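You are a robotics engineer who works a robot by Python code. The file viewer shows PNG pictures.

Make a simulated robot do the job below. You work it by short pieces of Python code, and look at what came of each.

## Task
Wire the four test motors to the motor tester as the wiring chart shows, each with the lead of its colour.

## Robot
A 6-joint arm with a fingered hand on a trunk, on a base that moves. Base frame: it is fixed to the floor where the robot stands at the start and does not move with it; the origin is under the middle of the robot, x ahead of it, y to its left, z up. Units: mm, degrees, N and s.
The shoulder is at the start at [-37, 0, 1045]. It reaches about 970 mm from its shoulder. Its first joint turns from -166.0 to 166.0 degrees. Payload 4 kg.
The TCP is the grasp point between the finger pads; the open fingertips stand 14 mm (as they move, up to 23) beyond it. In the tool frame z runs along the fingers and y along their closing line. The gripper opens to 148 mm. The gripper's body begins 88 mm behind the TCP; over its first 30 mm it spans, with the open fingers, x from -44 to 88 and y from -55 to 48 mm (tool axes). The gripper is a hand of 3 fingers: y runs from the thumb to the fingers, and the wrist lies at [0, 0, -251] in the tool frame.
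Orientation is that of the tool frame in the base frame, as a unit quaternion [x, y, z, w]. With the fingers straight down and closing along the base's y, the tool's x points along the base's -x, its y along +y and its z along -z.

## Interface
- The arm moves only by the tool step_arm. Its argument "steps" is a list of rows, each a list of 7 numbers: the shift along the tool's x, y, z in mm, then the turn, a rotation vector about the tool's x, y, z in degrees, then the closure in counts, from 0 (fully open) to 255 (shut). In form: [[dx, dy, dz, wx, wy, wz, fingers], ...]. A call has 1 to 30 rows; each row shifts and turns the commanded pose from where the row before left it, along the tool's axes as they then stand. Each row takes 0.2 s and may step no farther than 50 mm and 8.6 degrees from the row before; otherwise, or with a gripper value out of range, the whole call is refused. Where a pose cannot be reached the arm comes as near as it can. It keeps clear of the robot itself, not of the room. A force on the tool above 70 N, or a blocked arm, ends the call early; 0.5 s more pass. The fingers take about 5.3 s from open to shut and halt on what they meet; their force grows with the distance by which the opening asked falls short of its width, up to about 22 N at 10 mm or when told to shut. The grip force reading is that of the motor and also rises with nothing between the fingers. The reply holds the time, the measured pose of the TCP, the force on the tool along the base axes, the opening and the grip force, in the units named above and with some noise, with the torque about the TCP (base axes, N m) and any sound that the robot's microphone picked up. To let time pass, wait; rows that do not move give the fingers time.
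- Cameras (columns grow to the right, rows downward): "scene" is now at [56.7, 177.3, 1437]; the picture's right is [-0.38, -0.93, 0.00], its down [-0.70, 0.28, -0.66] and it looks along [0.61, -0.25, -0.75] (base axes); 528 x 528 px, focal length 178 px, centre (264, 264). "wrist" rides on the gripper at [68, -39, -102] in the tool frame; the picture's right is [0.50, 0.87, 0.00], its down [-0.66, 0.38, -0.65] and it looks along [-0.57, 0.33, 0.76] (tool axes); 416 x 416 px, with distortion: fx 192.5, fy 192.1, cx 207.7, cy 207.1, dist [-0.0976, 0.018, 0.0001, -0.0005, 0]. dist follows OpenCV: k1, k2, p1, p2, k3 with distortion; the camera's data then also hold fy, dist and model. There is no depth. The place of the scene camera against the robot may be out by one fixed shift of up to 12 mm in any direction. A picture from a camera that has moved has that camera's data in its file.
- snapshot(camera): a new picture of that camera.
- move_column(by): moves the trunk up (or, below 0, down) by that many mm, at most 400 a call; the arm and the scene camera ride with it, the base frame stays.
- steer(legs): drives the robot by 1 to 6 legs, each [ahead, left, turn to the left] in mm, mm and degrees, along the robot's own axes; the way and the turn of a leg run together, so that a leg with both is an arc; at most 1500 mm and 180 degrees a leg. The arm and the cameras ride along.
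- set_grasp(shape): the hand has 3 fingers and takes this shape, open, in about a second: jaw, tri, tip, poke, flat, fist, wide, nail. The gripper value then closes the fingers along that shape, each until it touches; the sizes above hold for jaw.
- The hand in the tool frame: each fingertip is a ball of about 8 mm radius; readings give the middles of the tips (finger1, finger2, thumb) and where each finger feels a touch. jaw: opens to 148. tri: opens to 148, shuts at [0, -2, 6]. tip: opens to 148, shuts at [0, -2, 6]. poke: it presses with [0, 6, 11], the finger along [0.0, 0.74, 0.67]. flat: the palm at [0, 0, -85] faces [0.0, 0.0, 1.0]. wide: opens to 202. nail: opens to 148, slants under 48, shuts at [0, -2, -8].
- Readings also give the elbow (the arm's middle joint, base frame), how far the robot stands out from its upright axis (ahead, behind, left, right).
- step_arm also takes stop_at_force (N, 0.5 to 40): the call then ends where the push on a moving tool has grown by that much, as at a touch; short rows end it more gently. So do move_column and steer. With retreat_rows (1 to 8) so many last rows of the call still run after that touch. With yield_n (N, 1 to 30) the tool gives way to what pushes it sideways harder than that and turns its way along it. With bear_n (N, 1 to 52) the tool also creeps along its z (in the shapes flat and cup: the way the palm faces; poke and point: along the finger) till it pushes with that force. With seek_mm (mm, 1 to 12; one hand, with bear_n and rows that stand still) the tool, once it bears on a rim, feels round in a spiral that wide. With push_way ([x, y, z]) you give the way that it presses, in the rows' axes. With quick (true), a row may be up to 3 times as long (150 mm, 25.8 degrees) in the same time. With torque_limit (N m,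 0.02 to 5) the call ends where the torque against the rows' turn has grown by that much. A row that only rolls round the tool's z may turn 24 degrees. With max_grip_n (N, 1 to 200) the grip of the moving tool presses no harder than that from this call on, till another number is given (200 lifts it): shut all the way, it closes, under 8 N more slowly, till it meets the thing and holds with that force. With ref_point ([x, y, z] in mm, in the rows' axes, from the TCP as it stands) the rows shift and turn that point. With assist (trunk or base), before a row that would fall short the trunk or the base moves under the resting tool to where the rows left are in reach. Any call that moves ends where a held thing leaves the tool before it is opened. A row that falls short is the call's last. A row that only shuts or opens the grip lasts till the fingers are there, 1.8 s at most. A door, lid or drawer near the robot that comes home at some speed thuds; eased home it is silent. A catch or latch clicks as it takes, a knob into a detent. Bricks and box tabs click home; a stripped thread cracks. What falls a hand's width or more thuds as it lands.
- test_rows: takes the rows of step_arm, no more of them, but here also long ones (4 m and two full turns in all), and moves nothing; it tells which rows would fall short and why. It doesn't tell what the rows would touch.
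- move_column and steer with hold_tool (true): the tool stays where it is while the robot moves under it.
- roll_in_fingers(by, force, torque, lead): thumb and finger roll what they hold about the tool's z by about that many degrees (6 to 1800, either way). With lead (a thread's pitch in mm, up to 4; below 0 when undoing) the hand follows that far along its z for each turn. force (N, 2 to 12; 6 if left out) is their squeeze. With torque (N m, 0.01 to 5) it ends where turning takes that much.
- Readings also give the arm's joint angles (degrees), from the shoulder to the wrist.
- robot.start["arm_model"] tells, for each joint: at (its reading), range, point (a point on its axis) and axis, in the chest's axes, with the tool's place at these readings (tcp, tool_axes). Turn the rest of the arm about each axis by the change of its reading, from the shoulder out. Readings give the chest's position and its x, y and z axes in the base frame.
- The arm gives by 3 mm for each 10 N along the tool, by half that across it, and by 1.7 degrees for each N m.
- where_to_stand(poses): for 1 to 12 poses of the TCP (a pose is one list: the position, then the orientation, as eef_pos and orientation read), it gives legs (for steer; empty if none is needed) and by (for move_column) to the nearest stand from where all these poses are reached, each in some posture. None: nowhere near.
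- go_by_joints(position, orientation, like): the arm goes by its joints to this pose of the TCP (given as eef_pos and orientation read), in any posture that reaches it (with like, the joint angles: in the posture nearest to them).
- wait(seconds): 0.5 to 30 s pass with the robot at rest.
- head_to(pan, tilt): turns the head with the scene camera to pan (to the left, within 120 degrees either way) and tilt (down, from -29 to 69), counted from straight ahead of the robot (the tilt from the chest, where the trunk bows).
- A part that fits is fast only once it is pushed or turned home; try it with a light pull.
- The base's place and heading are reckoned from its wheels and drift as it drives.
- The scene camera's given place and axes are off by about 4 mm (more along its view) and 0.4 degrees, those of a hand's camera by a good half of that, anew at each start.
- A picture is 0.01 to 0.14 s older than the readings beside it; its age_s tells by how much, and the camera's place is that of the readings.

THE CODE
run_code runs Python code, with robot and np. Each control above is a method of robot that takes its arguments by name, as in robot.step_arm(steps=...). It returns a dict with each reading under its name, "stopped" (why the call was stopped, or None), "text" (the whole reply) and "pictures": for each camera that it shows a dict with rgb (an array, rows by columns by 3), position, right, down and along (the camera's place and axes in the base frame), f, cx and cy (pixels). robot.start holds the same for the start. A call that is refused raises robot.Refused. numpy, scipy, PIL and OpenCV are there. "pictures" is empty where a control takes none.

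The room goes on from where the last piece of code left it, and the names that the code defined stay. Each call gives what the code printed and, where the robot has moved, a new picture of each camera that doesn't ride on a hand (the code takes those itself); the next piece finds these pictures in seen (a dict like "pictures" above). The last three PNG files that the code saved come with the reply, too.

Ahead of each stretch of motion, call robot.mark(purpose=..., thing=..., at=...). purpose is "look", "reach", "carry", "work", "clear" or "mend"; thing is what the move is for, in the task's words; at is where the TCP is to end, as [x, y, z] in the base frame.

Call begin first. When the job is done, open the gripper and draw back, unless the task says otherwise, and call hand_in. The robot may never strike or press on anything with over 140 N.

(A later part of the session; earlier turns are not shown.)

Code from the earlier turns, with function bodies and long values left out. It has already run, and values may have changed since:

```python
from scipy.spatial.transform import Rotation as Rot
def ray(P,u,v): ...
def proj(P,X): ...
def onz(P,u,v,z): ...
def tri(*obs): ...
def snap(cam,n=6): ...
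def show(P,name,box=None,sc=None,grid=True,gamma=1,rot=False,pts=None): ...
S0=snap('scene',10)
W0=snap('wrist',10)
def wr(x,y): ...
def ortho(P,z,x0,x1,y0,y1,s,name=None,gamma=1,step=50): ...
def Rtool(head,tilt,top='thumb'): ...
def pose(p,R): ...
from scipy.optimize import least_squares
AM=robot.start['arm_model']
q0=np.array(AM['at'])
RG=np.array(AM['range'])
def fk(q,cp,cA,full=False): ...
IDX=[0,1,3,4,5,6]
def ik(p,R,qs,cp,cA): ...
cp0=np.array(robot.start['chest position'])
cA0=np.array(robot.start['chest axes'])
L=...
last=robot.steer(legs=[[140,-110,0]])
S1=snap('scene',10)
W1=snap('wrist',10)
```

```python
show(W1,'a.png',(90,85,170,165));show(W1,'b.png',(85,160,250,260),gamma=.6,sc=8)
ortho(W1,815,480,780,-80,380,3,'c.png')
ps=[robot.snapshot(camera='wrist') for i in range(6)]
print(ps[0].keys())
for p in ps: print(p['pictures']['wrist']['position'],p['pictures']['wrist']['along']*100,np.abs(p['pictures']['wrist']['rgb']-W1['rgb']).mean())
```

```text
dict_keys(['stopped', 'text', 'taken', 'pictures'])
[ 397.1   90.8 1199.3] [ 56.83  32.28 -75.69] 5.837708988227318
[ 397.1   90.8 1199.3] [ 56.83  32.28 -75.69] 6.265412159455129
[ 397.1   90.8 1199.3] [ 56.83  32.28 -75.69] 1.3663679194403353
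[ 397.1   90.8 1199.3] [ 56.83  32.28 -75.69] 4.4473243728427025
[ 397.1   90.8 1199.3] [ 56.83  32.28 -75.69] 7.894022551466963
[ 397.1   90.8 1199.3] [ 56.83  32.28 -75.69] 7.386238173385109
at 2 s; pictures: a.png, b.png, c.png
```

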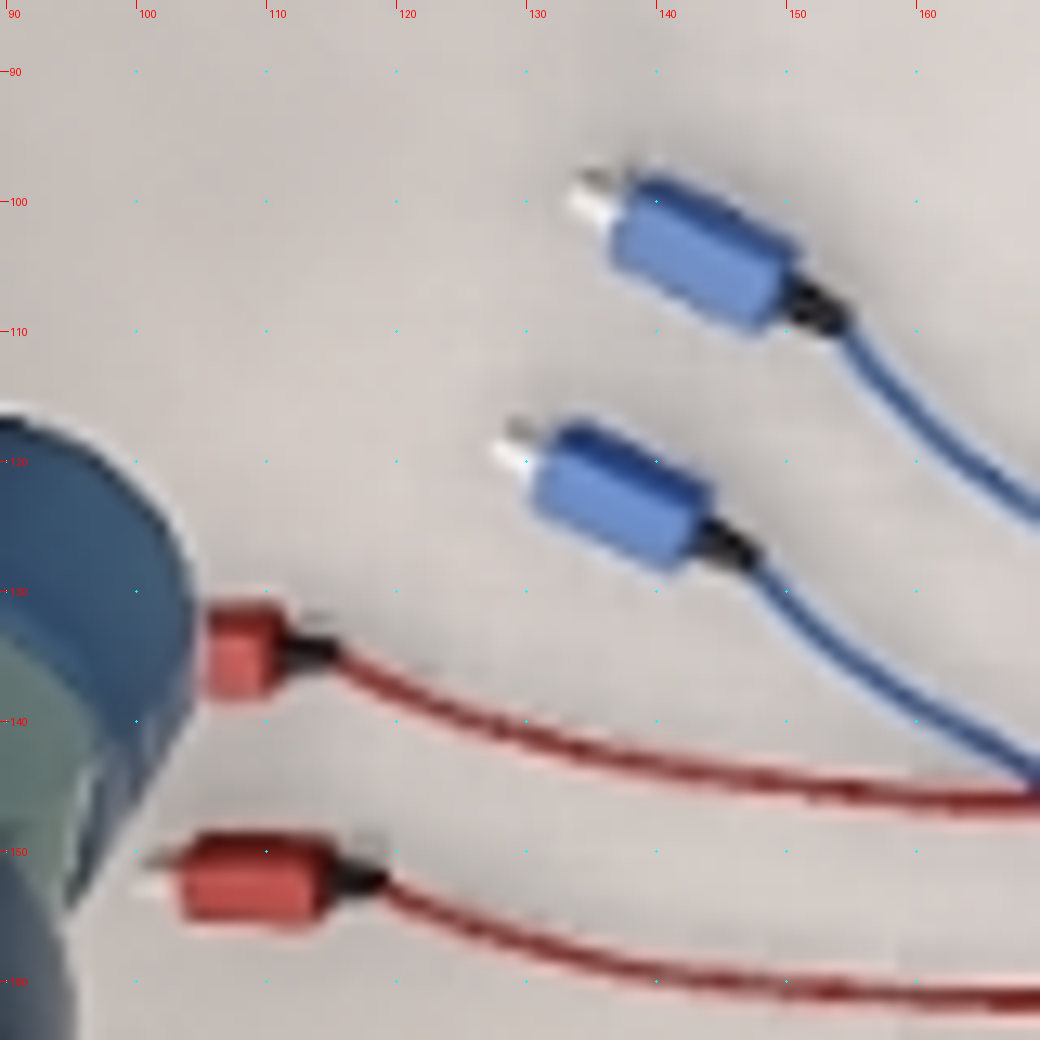

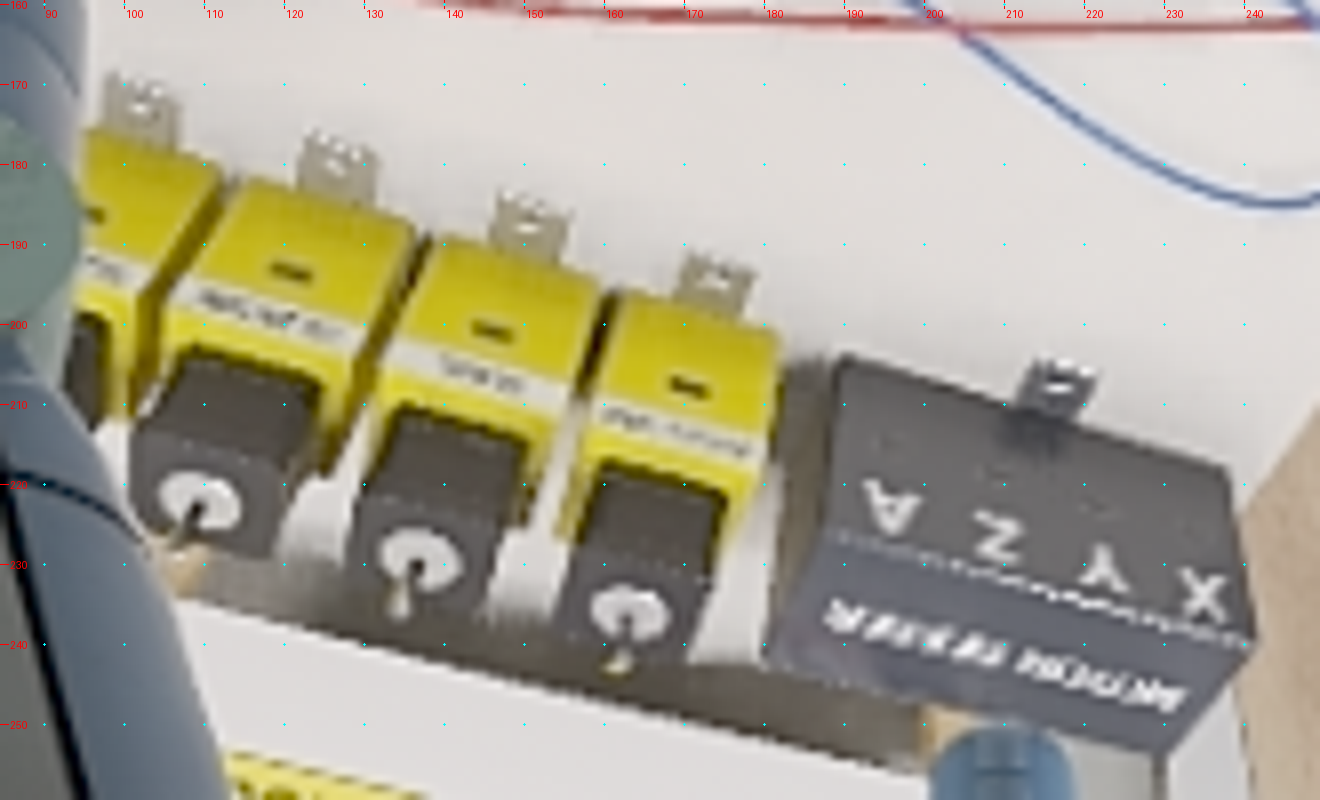

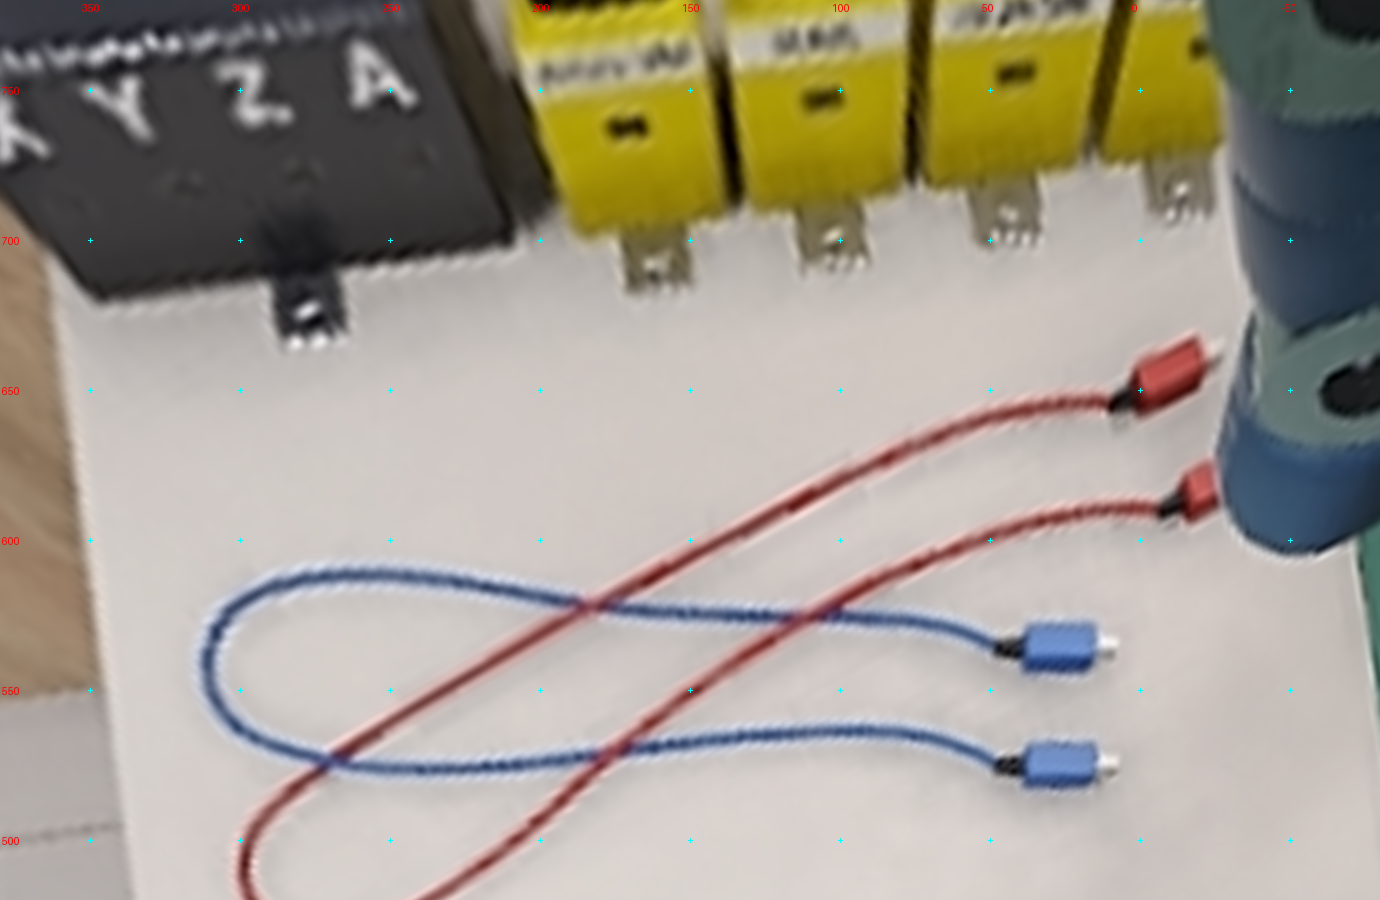

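```python
def st(r=None):
    r=r or last
    return np.array(r['eef_pos']),Rot.from_quat(r['orientation']).as_matrix()
def chest(): return np.array(last['chest position']),np.array(last['chest axes'])
print('blue2',tri((S1,239,307.3),(W1,143.5,104)),tri((S0,253,272),(W1,143.5,104)))
print('foot1',tri((W0,119.3,214),(W1,173.8,194.6)),'tester corner',tri((W0,182,234),(W1,237.8,217.7)),tri((W0,134.5,221.8),(W1,189.5,203.5)),'slot1',tri((W0,113.8,226.4),(W1,170.4,207.8)))
print('table corner',tri((W0,237.1,134.3),(W1,416-277/3-.5,416-934/3-.5)))
# finger geometry in the tool frame
p,R=st()
def toolcam(P,p,R):
    Q=dict(P);Q['position']=R.T@(P['position']-p)
    for k in('right','down','along'):Q[k]=R.T@P[k]
    return Q
TC=toolcam(W1,p,R);print({k:TC[k] for k in('position','right','down','along')})
TC['position']=np.array([68,-39.2,-102])
for u,v in((69.5,184),(78.7,137.3)):
    o,d=ray(TC,u,v);print(o+d*(10-o[0])/d[0])
qa=np.array(last['joint angles']);pg=np.array([605,35,920]);Rg=Rtool(-57,48,'f1')
qb,e=ik(pg,Rg,[-33,39,0,103,107,-59,25.],*chest());print(qb,e)
for t in np.linspace(0,1,11):
    a,T=fk(qa+(qb-qa)*t,*chest());print(a.round(0),T[:,2],[(a+T@f).round(0) for f in np.array(last['fingertips'])])
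```

```text
blue2 (array([508.18,  35.06, 864.76]), [0.3, 0.3]) (array([519.75,  34.63, 832.07]), [5.3, 5.3])
foot1 (array([711.88, 165.7 , 789.83]), [0.9, 0.9]) tester corner (array([696.06, 363.12, 791.44]), [0.8, 0.8]) (array([715.32, 214.55, 794.52]), [1.0, 1.0]) slot1 (array([722.8 , 166.83, 831.41]), [0.4, 0.4])
table corner (array([351.01, 332.42, 786.32]), [1.1, 1.1])
{'position': array([  68.14,  -40.37, -101.54]), 'right': array([0.5 , 0.87, 0.  ]), 'down': array([-0.66,  0.38, -0.65]), 'along': array([-0.57,  0.33,  0.76])}
[ 10.   -64.72 -45.23]
[ 10.   -77.06 -14.16]
[-38.42  27.22   0.   104.3  117.48 -66.13  15.78] 2.672042763937424e-13
[ 465.  129. 1097.] [ 0. -0. -1.] [array([ 394.,  170., 1092.]), array([ 536.,  170., 1092.]), array([ 465.,   47., 1091.])]
[ 480.  207. 1082.] [ 0.02  0.27 -0.96] [array([ 419.,  260., 1090.]), array([ 558.,  233., 1086.]), array([ 464.,  131., 1054.])]
[ 506.  271. 1081.] [ 0.1   0.49 -0.87] [array([ 460.,  334., 1105.]), array([ 588.,  275., 1086.]), array([ 472.,  210., 1036.])]
[ 544.  314. 1085.] [ 0.22  0.63 -0.75] [array([ 519.,  380., 1126.]), array([ 624.,  294., 1085.]), array([ 493.,  278., 1032.])]
[ 592.  331. 1087.] [ 0.39  0.66 -0.64] [array([ 590.,  392., 1142.]), array([ 661.,  288., 1076.]), array([ 531.,  324., 1033.])]
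[ 641.  321. 1079.] [ 0.57  0.6  -0.56] [array([ 663.,  369., 1143.]), array([ 691.,  260., 1055.]), array([ 579.,  345., 1031.])]
[ 682.  285. 1058.] [ 0.72  0.43 -0.54] [array([ 723.,  312., 1124.]), array([ 705.,  215., 1022.]), array([ 631.,  336., 1019.])]
[ 704.  230. 1025.] [ 0.8   0.19 -0.57] [array([ 756.,  233., 1089.]), array([697., 160., 982.]), array([674., 300., 994.])]
[700. 162. 985.] [ 0.78 -0.09 -0.62] [array([ 752.,  143., 1045.]), array([664., 103., 940.]), array([696., 240., 959.])]
[666.  94. 947.] [ 0.64 -0.38 -0.67] [array([ 710.,   56., 1004.]), array([607.,  53., 906.]), array([690., 168., 919.])]
[605.  35. 920.] [ 0.4  -0.62 -0.67] [array([637., -14., 977.]), array([533.,  16., 886.]), array([652.,  93., 885.])]
at 2 s; pictures: none, as the robot has not moved
```

```python
print('chart top right',tri((W0,3,333),(W1,416-1103/3,416-262/3)))
pg=np.array([580,55,945]);Rg=Rtool(-57,48,'f1')
qb,e=ik(pg,Rg,qb,*chest())
robot.mark(purpose='reach',thing='red lead, first plug',at=[655,-5,810])
last=robot.set_grasp(shape='tip');print(last['fingertips'])
last=robot.go_by_joints(position=pg.tolist(),orientation=pose(pg,Rg)[3:],like=qb.tolist());print(last['text'])
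W2=snap('wrist',6);show(W2,'a.png',sc=3)
```

```text
chart top right (array([1004.18,    4.54, 1076.76]), [0.5, 0.5])
[[71.2, 40.4, 5.1], [-71.0, 41.2, 5.4], [-0.3, -82.1, 6.1]]
time_s: 6.7
eef_pos: [579.9, 55.1, 944.3]
orientation: [0.889, -0.212, 0.296, 0.278]
force: [-0.2, 0.0, -0.2]
moment: [-0.04, 0.0, -0.03]
finger_gap: 148.0
finger_force: 0.2
shape: tip
fingertips: [[71.2, 40.4, 5.1], [-71.0, 41.2, 5.4], [-0.3, -82.1, 6.1]]
joint angles: [-42.4, 24.2, 0.0, 105.8, 120.0, -69.3, 15.9]
elbow: [301.2, 19.3, 1339.6]
trunk travel left (down, up): [-196.0, 120.0]
robot x, y, heading: [139.2, -108.4, -0.6]
stands out: [496.0, 309.0, 377.0, 260.0]
chest position: [74.9, -110.2, 1049.3]
chest axes: [[0.9836, -0.0054, -0.1802], [0.0055, 1.0, -0.0001], [0.1802, -0.0009, 0.9836]]
head pan, tilt: [-22.2, 48.9]
at 7 s; pictures: scene, a.png
```

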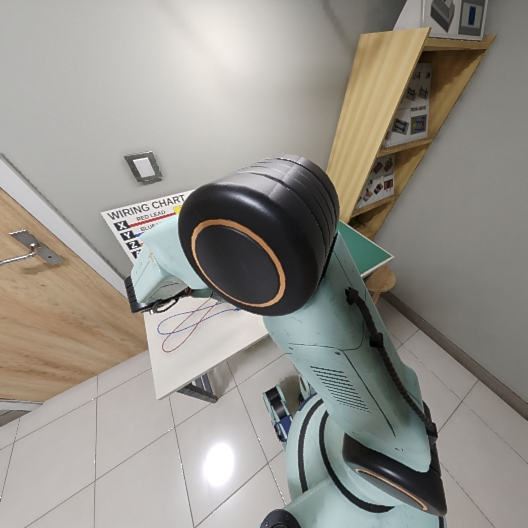

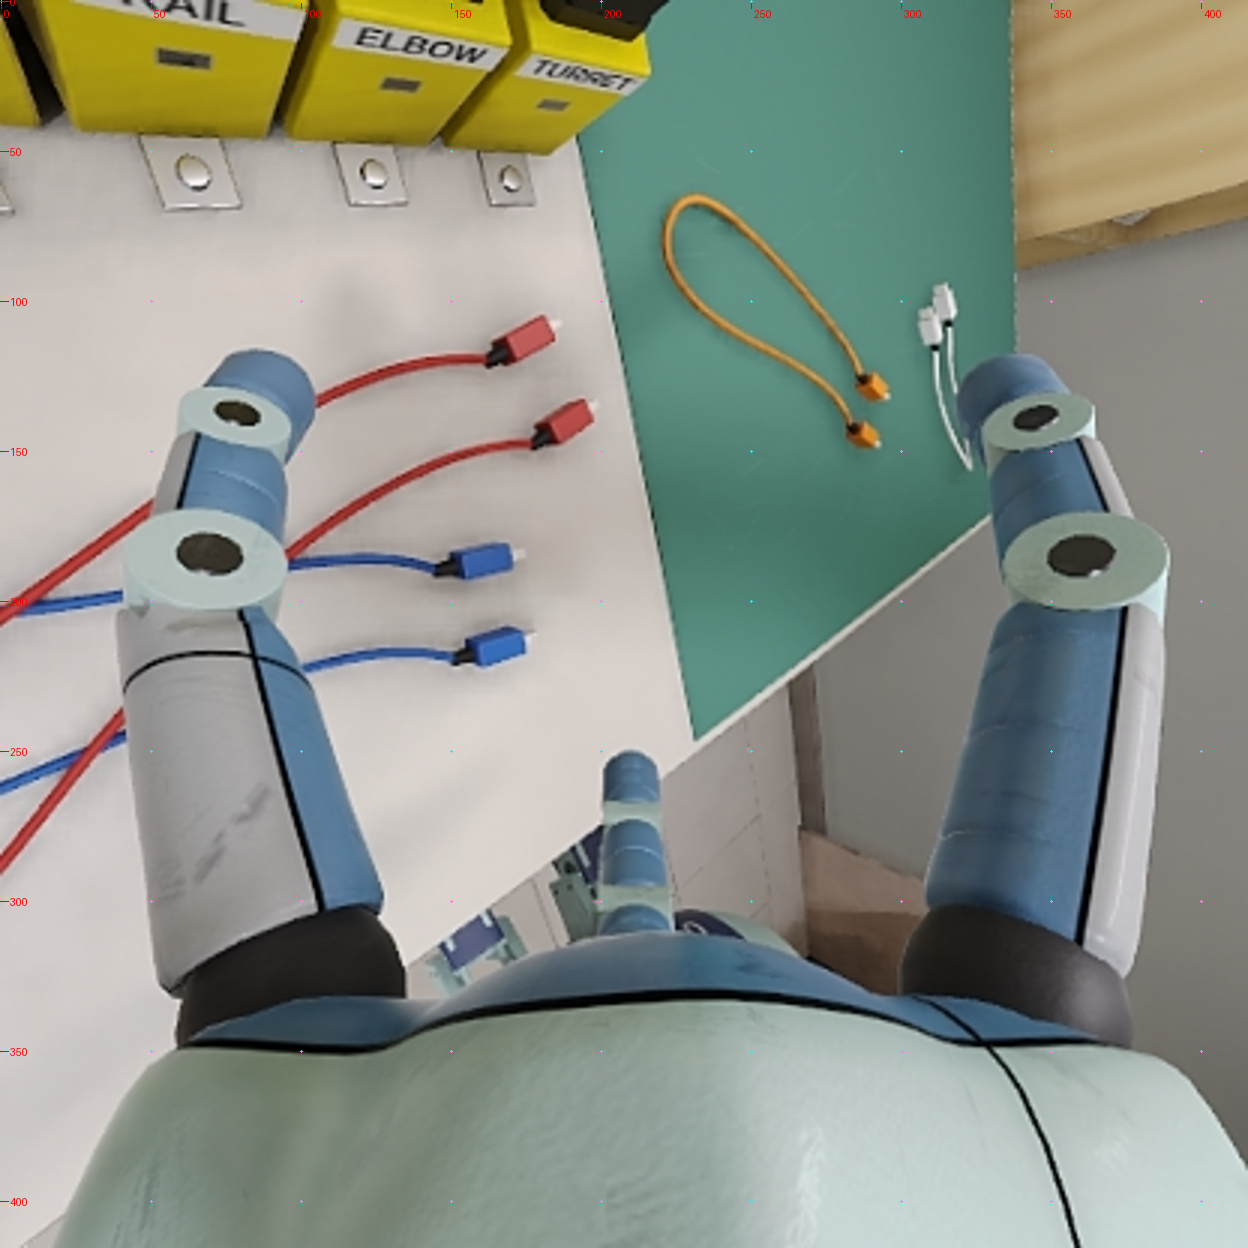

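```python
L2=last
p,R=st();TC=toolcam(W2,p,R);print({k:TC[k]*(1 if k=='position' else 100) for k in('position','right','down','along')})
TC=toolcam(W2,pg,Rg);print({k:TC[k]*(1 if k=='position' else 100) for k in('position','right','down','along')})
a,T=fk(np.array(last['joint angles']),*chest());TC=toolcam(W2,a,T);print(a,{k:TC[k]*(1 if k=='position' else 100) for k in('position','right','down','along')})
t3=lambda x,y:(x/3-.5,y/3-.5)
print('rail slot',tri((W1,146,200.7),(W2,*t3(184,58.5))))
print('elbow slot',tri((W1,121,193.4),(W2,*t3(400,85))))
print('rail screw',tri((W1,150.7,187.6),(W2,*t3(194,172))))
print('elbow screw',tri((W1,126.7,180),(W2,*t3(374,173))))
print('turret screw',tri((W1,102,173),(W2,*t3(511,178))))
print('blue1 relief end',tri((W1,147.6,127.5),(W2,*t3(436,569))))
print('blue2 relief end',tri((W1,154.7,109.4),(W2,*t3(453,658))))
print('red1 relief end',tri((W1,119.3,152.2),(W2,*t3(487,361))))
print('red2 relief end',tri((W1,115.5,134.7),(W2,*t3(534,443))))
show(W2,'a.png',(135,90,215,160));show(W2,'b.png',(100,0,220,80));show(W2,'c.png',(130,165,200,235))
```

```text
{'position': array([  67.28,  -39.  , -101.53]), 'right': array([49.97, 86.62, -0.11]), 'down': array([-65.59,  37.75, -65.37]), 'along': array([-56.58,  32.74,  75.68])}
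{'position': array([  66.58,  -38.82, -101.44]), 'right': array([50.04, 86.58,  0.27]), 'down': array([-65.64,  38.14, -65.1 ]), 'along': array([-56.46,  32.4 ,  75.91])}
[578.73  53.79 942.96] {'position': array([  68.58,  -39.99, -102.9 ]), 'right': array([50.02, 86.6 , -0.03]), 'down': array([-65.64,  37.9 , -65.23]), 'along': array([-56.47,  32.64,  75.79])}
rail slot (array([728.91, 103.13, 835.01]), [1.6, 1.6])
elbow slot (array([733.08,  43.43, 840.21]), [1.7, 1.7])
rail screw (array([718.86, 101.39, 792.47]), [1.9, 1.9])
elbow screw (array([725.45,  39.77, 795.11]), [2.4, 2.4])
turret screw (array([730.66, -19.16, 800.99]), [2.2, 2.2])
blue1 relief end (array([569.3 ,  44.97, 803.19]), [1.9, 1.9])
blue2 relief end (array([528.85,  45.25, 803.21]), [1.9, 1.9])
red1 relief end (array([652.61,   6.58, 803.94]), [2.1, 2.1])
red2 relief end (array([616.45, -10.86, 804.32]), [2.4, 2.4])
at 7 s; pictures: a.png, b.png, c.png
```

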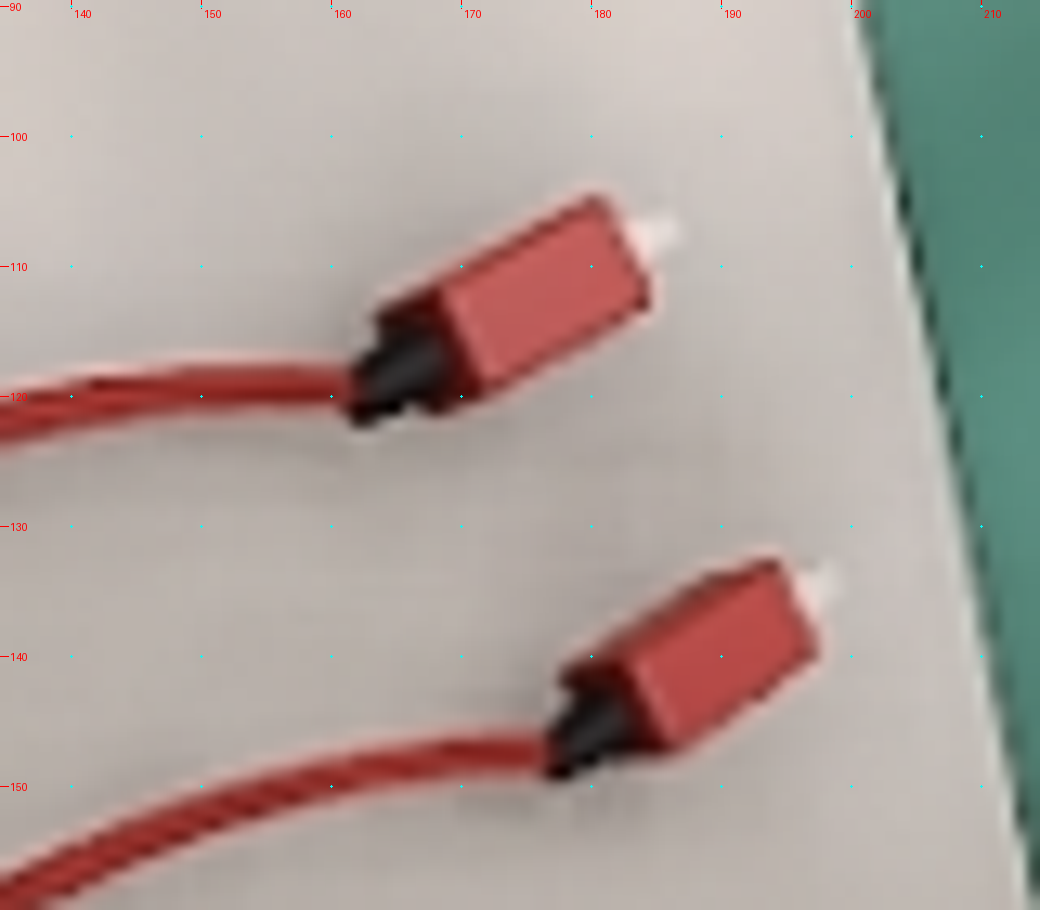

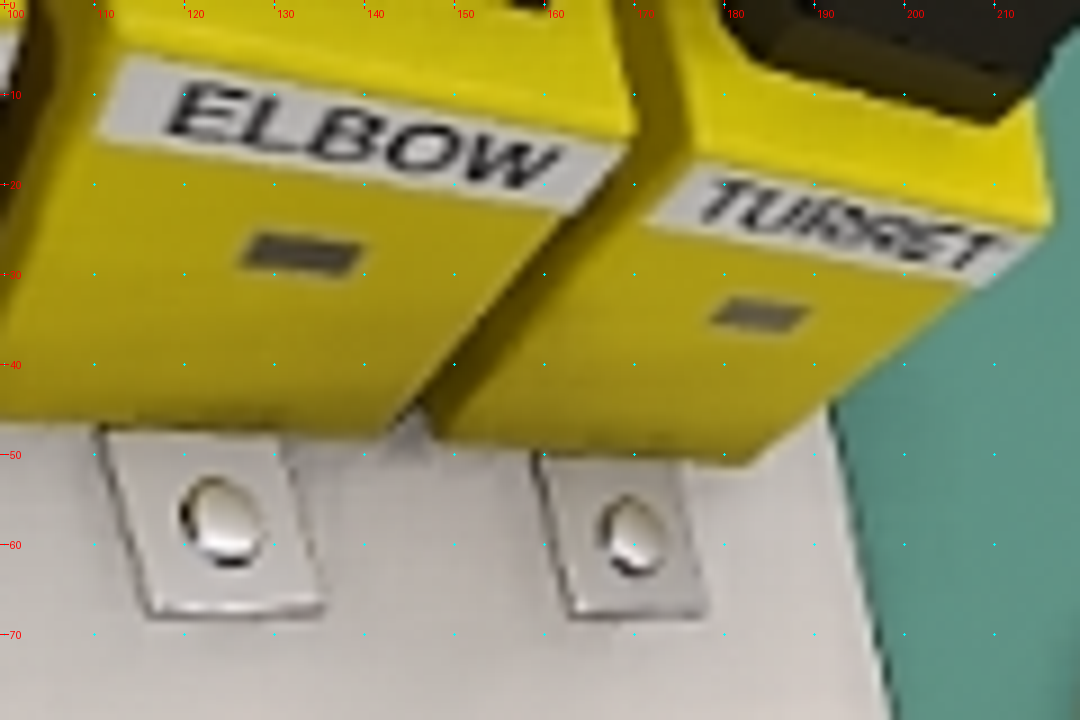

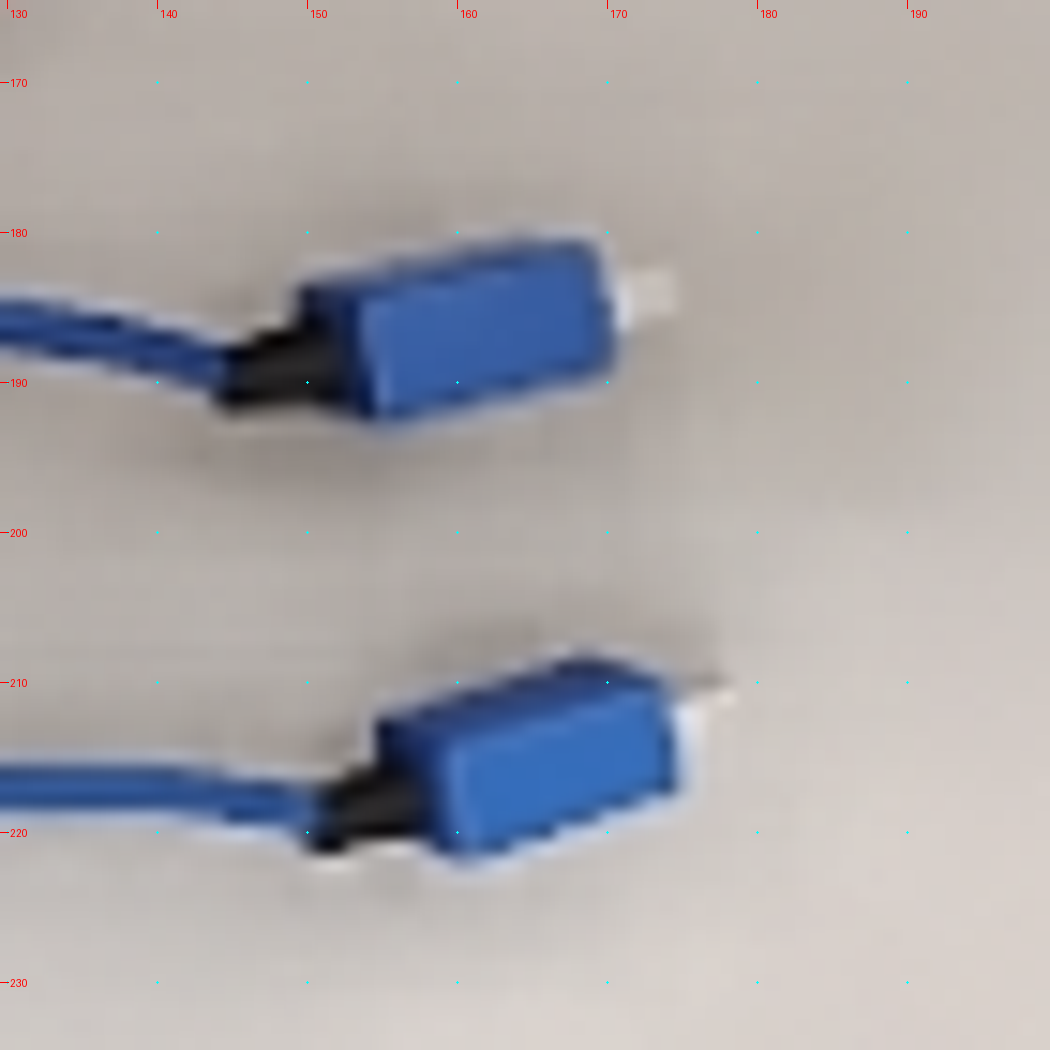

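```python
import time
for i in range(5):
    r=robot.snapshot(camera='wrist');P=r['pictures']['wrist'];print(P['position'],P['along']*100,P['right']*100,r['taken']);time.sleep(.1)
def plugpt(x,y,z,h,l): 
    c,s=np.cos(np.radians(h)),np.sin(np.radians(h));l=np.array(l,float)
    return np.stack([x+c*l[...,0]-s*l[...,1],y+s*l[...,0]+c*l[...,1],z+l[...,2]],-1)
obs=[((1,1,1),(180.6,104.3)),((1,-1,1),(185,112.8)),((-1,-1,1),(172.3,120.2)),((-1,1,1),(168,111.3)),((-1,1,-1),(163.2,113.6)),((-1,-1,-1),(167.6,121.8))]
f=lambda v:np.concatenate([proj(W2,plugpt(v[0],v[1],803.5,v[2],np.array(s)*v[3:6]/2))-uv for s,uv in obs])
r=least_squares(f,[660,-10,-57,24,12,10]);print(r.x,r.fun)
obs=[((1,1,1),(173.8,210)),((1,-1,1),(175,217.5)),((-1,-1,1),(160.2,222.3)),((-1,1,1),(159,214.3)),((-1,1,-1),(154.5,212.2)),((1,1,-1),(168.8,208.2))]
r=least_squares(f,[530,20,-90,24,12,10]);print(r.x,r.fun)
```

```text
[ 609.   133.2 1041.3] [-28.4  -59.62 -75.09] [-10.22 -75.99  64.2 ] 
[ 609.   133.2 1041.3] [-28.4  -59.62 -75.09] [-10.22 -75.99  64.2 ] 
[ 609.   133.2 1041.3] [-28.4  -59.62 -75.09] [-10.22 -75.99  64.2 ] 
[ 609.   133.2 1041.3] [-28.4  -59.62 -75.09] [-10.22 -75.99  64.2 ] 
[ 609.   133.2 1041.3] [-28.4  -59.62 -75.09] [-10.22 -75.99  64.2 ] 
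[662.7  -15.57 -65.33  23.14  11.87  12.91] [ 0.15 -0.02 -0.16  0.01  0.09 -0.12 -0.11  0.04  0.   -0.04  0.03  0.13]
[528.6   22.08 -90.98  22.88  11.36  14.3 ] [ 0.03 -0.1  -0.06  0.07  0.13 -0.08 -0.02 -0.08 -0.12  0.13  0.04  0.07]
at 7 s; pictures: none, as the robot has not moved
```

```python
from scipy.spatial.transform import Slerp
from scipy.interpolate import PchipInterpolator
cmd=[pg.astype(float).copy(),Rg.copy()];grip=0
def rows_for(poses,grips,start=None):
    p,R=start or cmd;rows=[]
    for (q,T),g in zip(poses,grips):
        rows.append([float(a) for a in np.r_[R.T@(q-p),Rot.from_matrix(R.T@T).as_rotvec(degrees=True),g]]);p,R=q,T
    return rows
def line(p1,R1,n=None,v=30,w=6.5,start=None,ease=True):
    p,R=start or cmd;p1=np.array(p1,float);rv=Rot.from_matrix(R.T@R1).as_rotvec()
    n=n or max(1,int(np.ceil(max(np.linalg.norm(p1-p)/v,np.degrees(np.linalg.norm(rv))/w))))
    ts=np.arange(1,n+1)/n
    if ease: ts=.5*ts+.5*(3*ts**2-2*ts**3)
    return [(p+(p1-p)*t,R@Rot.from_rotvec(rv*t).as_matrix()) for t in ts]
SKIP=('elbow','trunk','robot x','stands','chest','head','shape')
def run(poses,g=None,quiet=False,**kw):
    global last,cmd,grip
    if g is None:g=grip
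    gs=[g]*len(poses) if np.isscalar(g) else list(g)
    last=robot.step_arm(steps=rows_for(poses,gs),**kw);grip=gs[-1]
    if last['stopped'] or 'bear_n' in kw or 'yield_n' in kw: cmd=list(st())
    else: cmd=[poses[-1][0].copy(),poses[-1][1].copy()]
    p,R=st()
    if not quiet:
        print('\n'.join(l for l in last['text'].split('\n') if not l.startswith(SKIP)))
        print('  off plan',p-poses[-1][0],Rot.from_matrix(R@poses[-1][1].T).as_rotvec(degrees=True))
    return last
def fwd(h): return np.array([np.cos(np.radians(h)),np.sin(np.radians(h)),0])
UP=np.array([0,0,1.]);PIN=np.array([-7,-4.05,6]);TILT=48
R1=Rtool(-65,TILT,'f1');g1=np.array([662.7,-15.6,805.5])-7*fwd(-65)-R1@PIN
tg=g1+42*UP-15*fwd(-65);print(tg,tg+R1@[68,-39,-102])
ps=line(tg,R1,n=17);ps+=ps[-1:]*2
run(ps,200)
W3=snap('wrist',6);L3=last;show(W3,'a.png',sc=3)
```

```text
[653.8    3.47 857.52] [694.33  76.93 955.05]
time_s: 10.6
eef_pos: [654.3, 3.9, 857.7]
orientation: [0.871, -0.273, 0.276, 0.301]
force: [-0.1, -0.2, -0.7]
mean force: [-0.05, -0.23, -0.57]
moment: [0.02, 0.01, -0.07]
finger_gap: 32.0
finger_force: 0.1
fingertips: [[20.9, 11.9, 5.6], [-21.0, 12.8, 6.4], [0.1, -23.8, 5.8]]
joint angles: [-31.6, 38.5, 0.0, 93.7, 118.3, -65.5, 17.0]
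joints allow a turn about the tool's z of: [150.0, -190.0]
  off plan [0.5  0.43 0.18] [-0.21 -0.04  0.17]
at 11 s; pictures: scene, a.png
```

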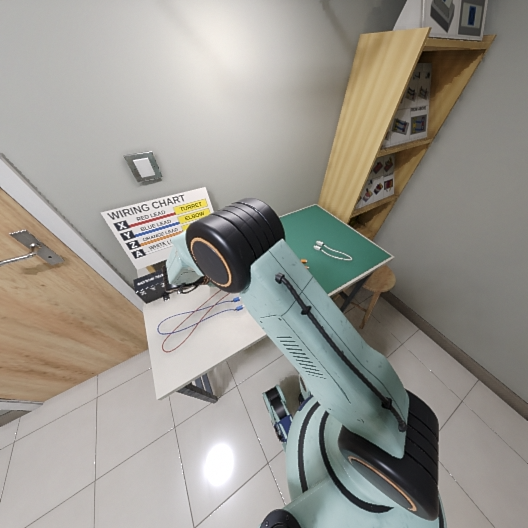

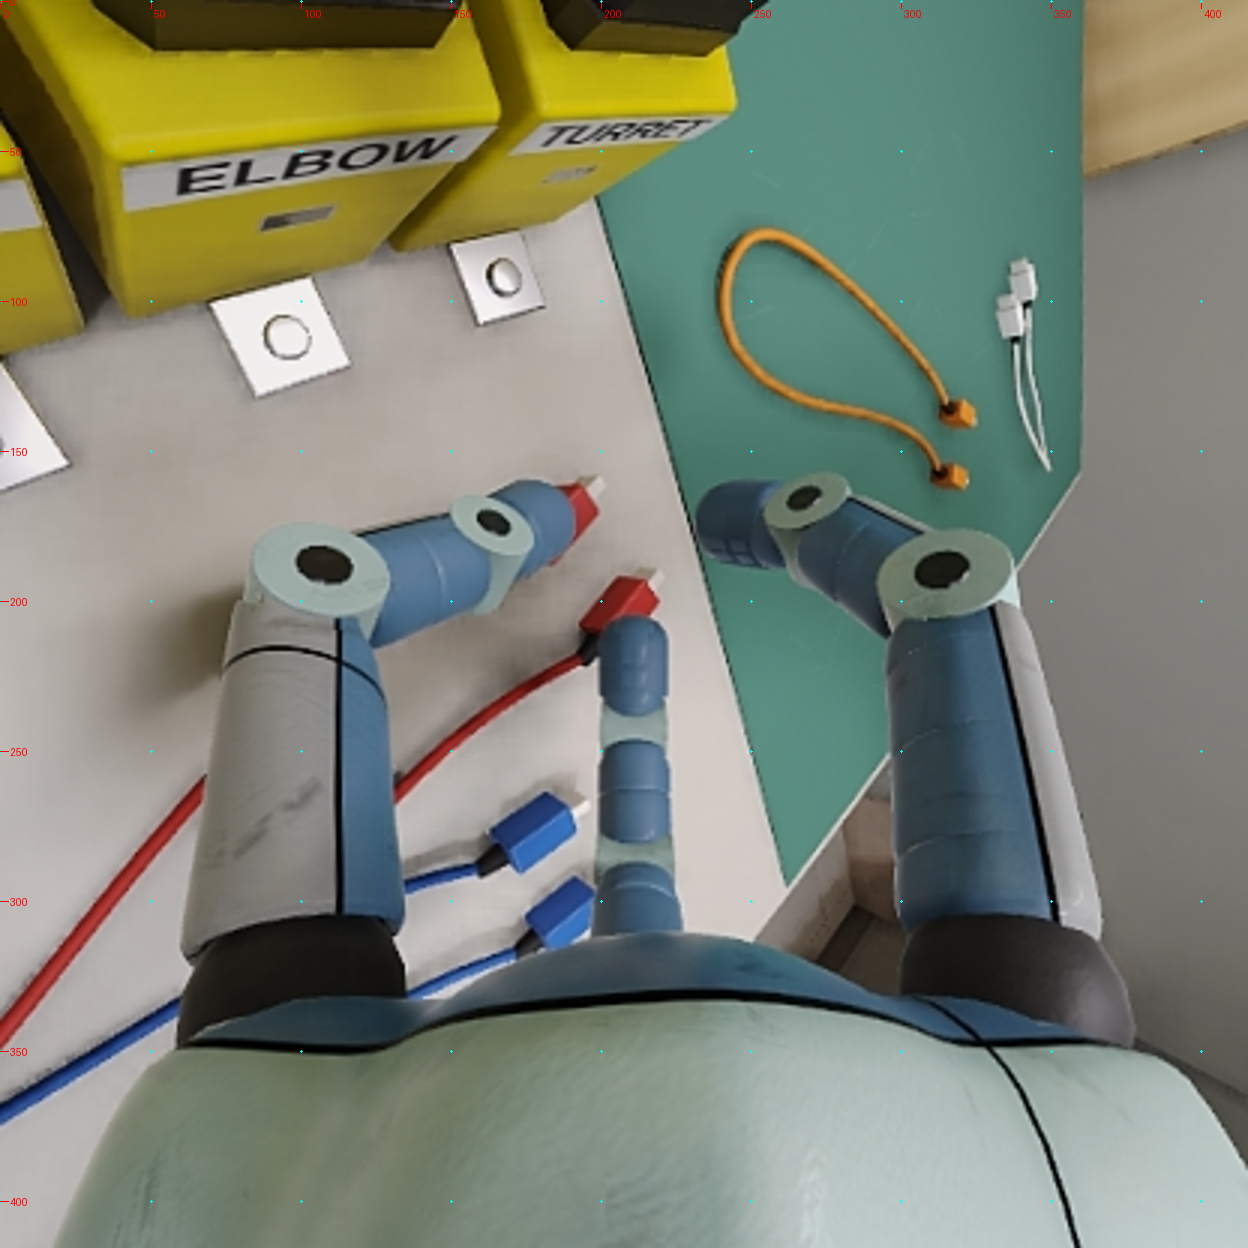

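```python
show(W3,'a.png',(140,145,290,250),sc=9);show(W3,'b.png',(60,40,210,140),sc=9);show(W3,'c.png',(150,250,230,330),sc=12)
p,R=st();TC=toolcam(W3,p,R);print({k:TC[k]*(1 if k=='position' else 100) for k in('position','right','down','along')})
TC=toolcam(W3,*cmd);print({k:TC[k]*(1 if k=='position' else 100) for k in('position','right','down','along')})
```

```text
{'position': array([  67.1 ,  -39.17, -102.41]), 'right': array([50.18, 86.51,  0.07]), 'down': array([-65.38,  37.97, -65.44]), 'along': array([-56.64,  32.79,  75.61])}
{'position': array([  66.92,  -39.94, -102.89]), 'right': array([50.41, 86.37, -0.17]), 'down': array([-65.53,  38.11, -65.21]), 'along': array([-56.25,  32.98,  75.82])}
at 11 s; pictures: a.png, b.png, c.png
```

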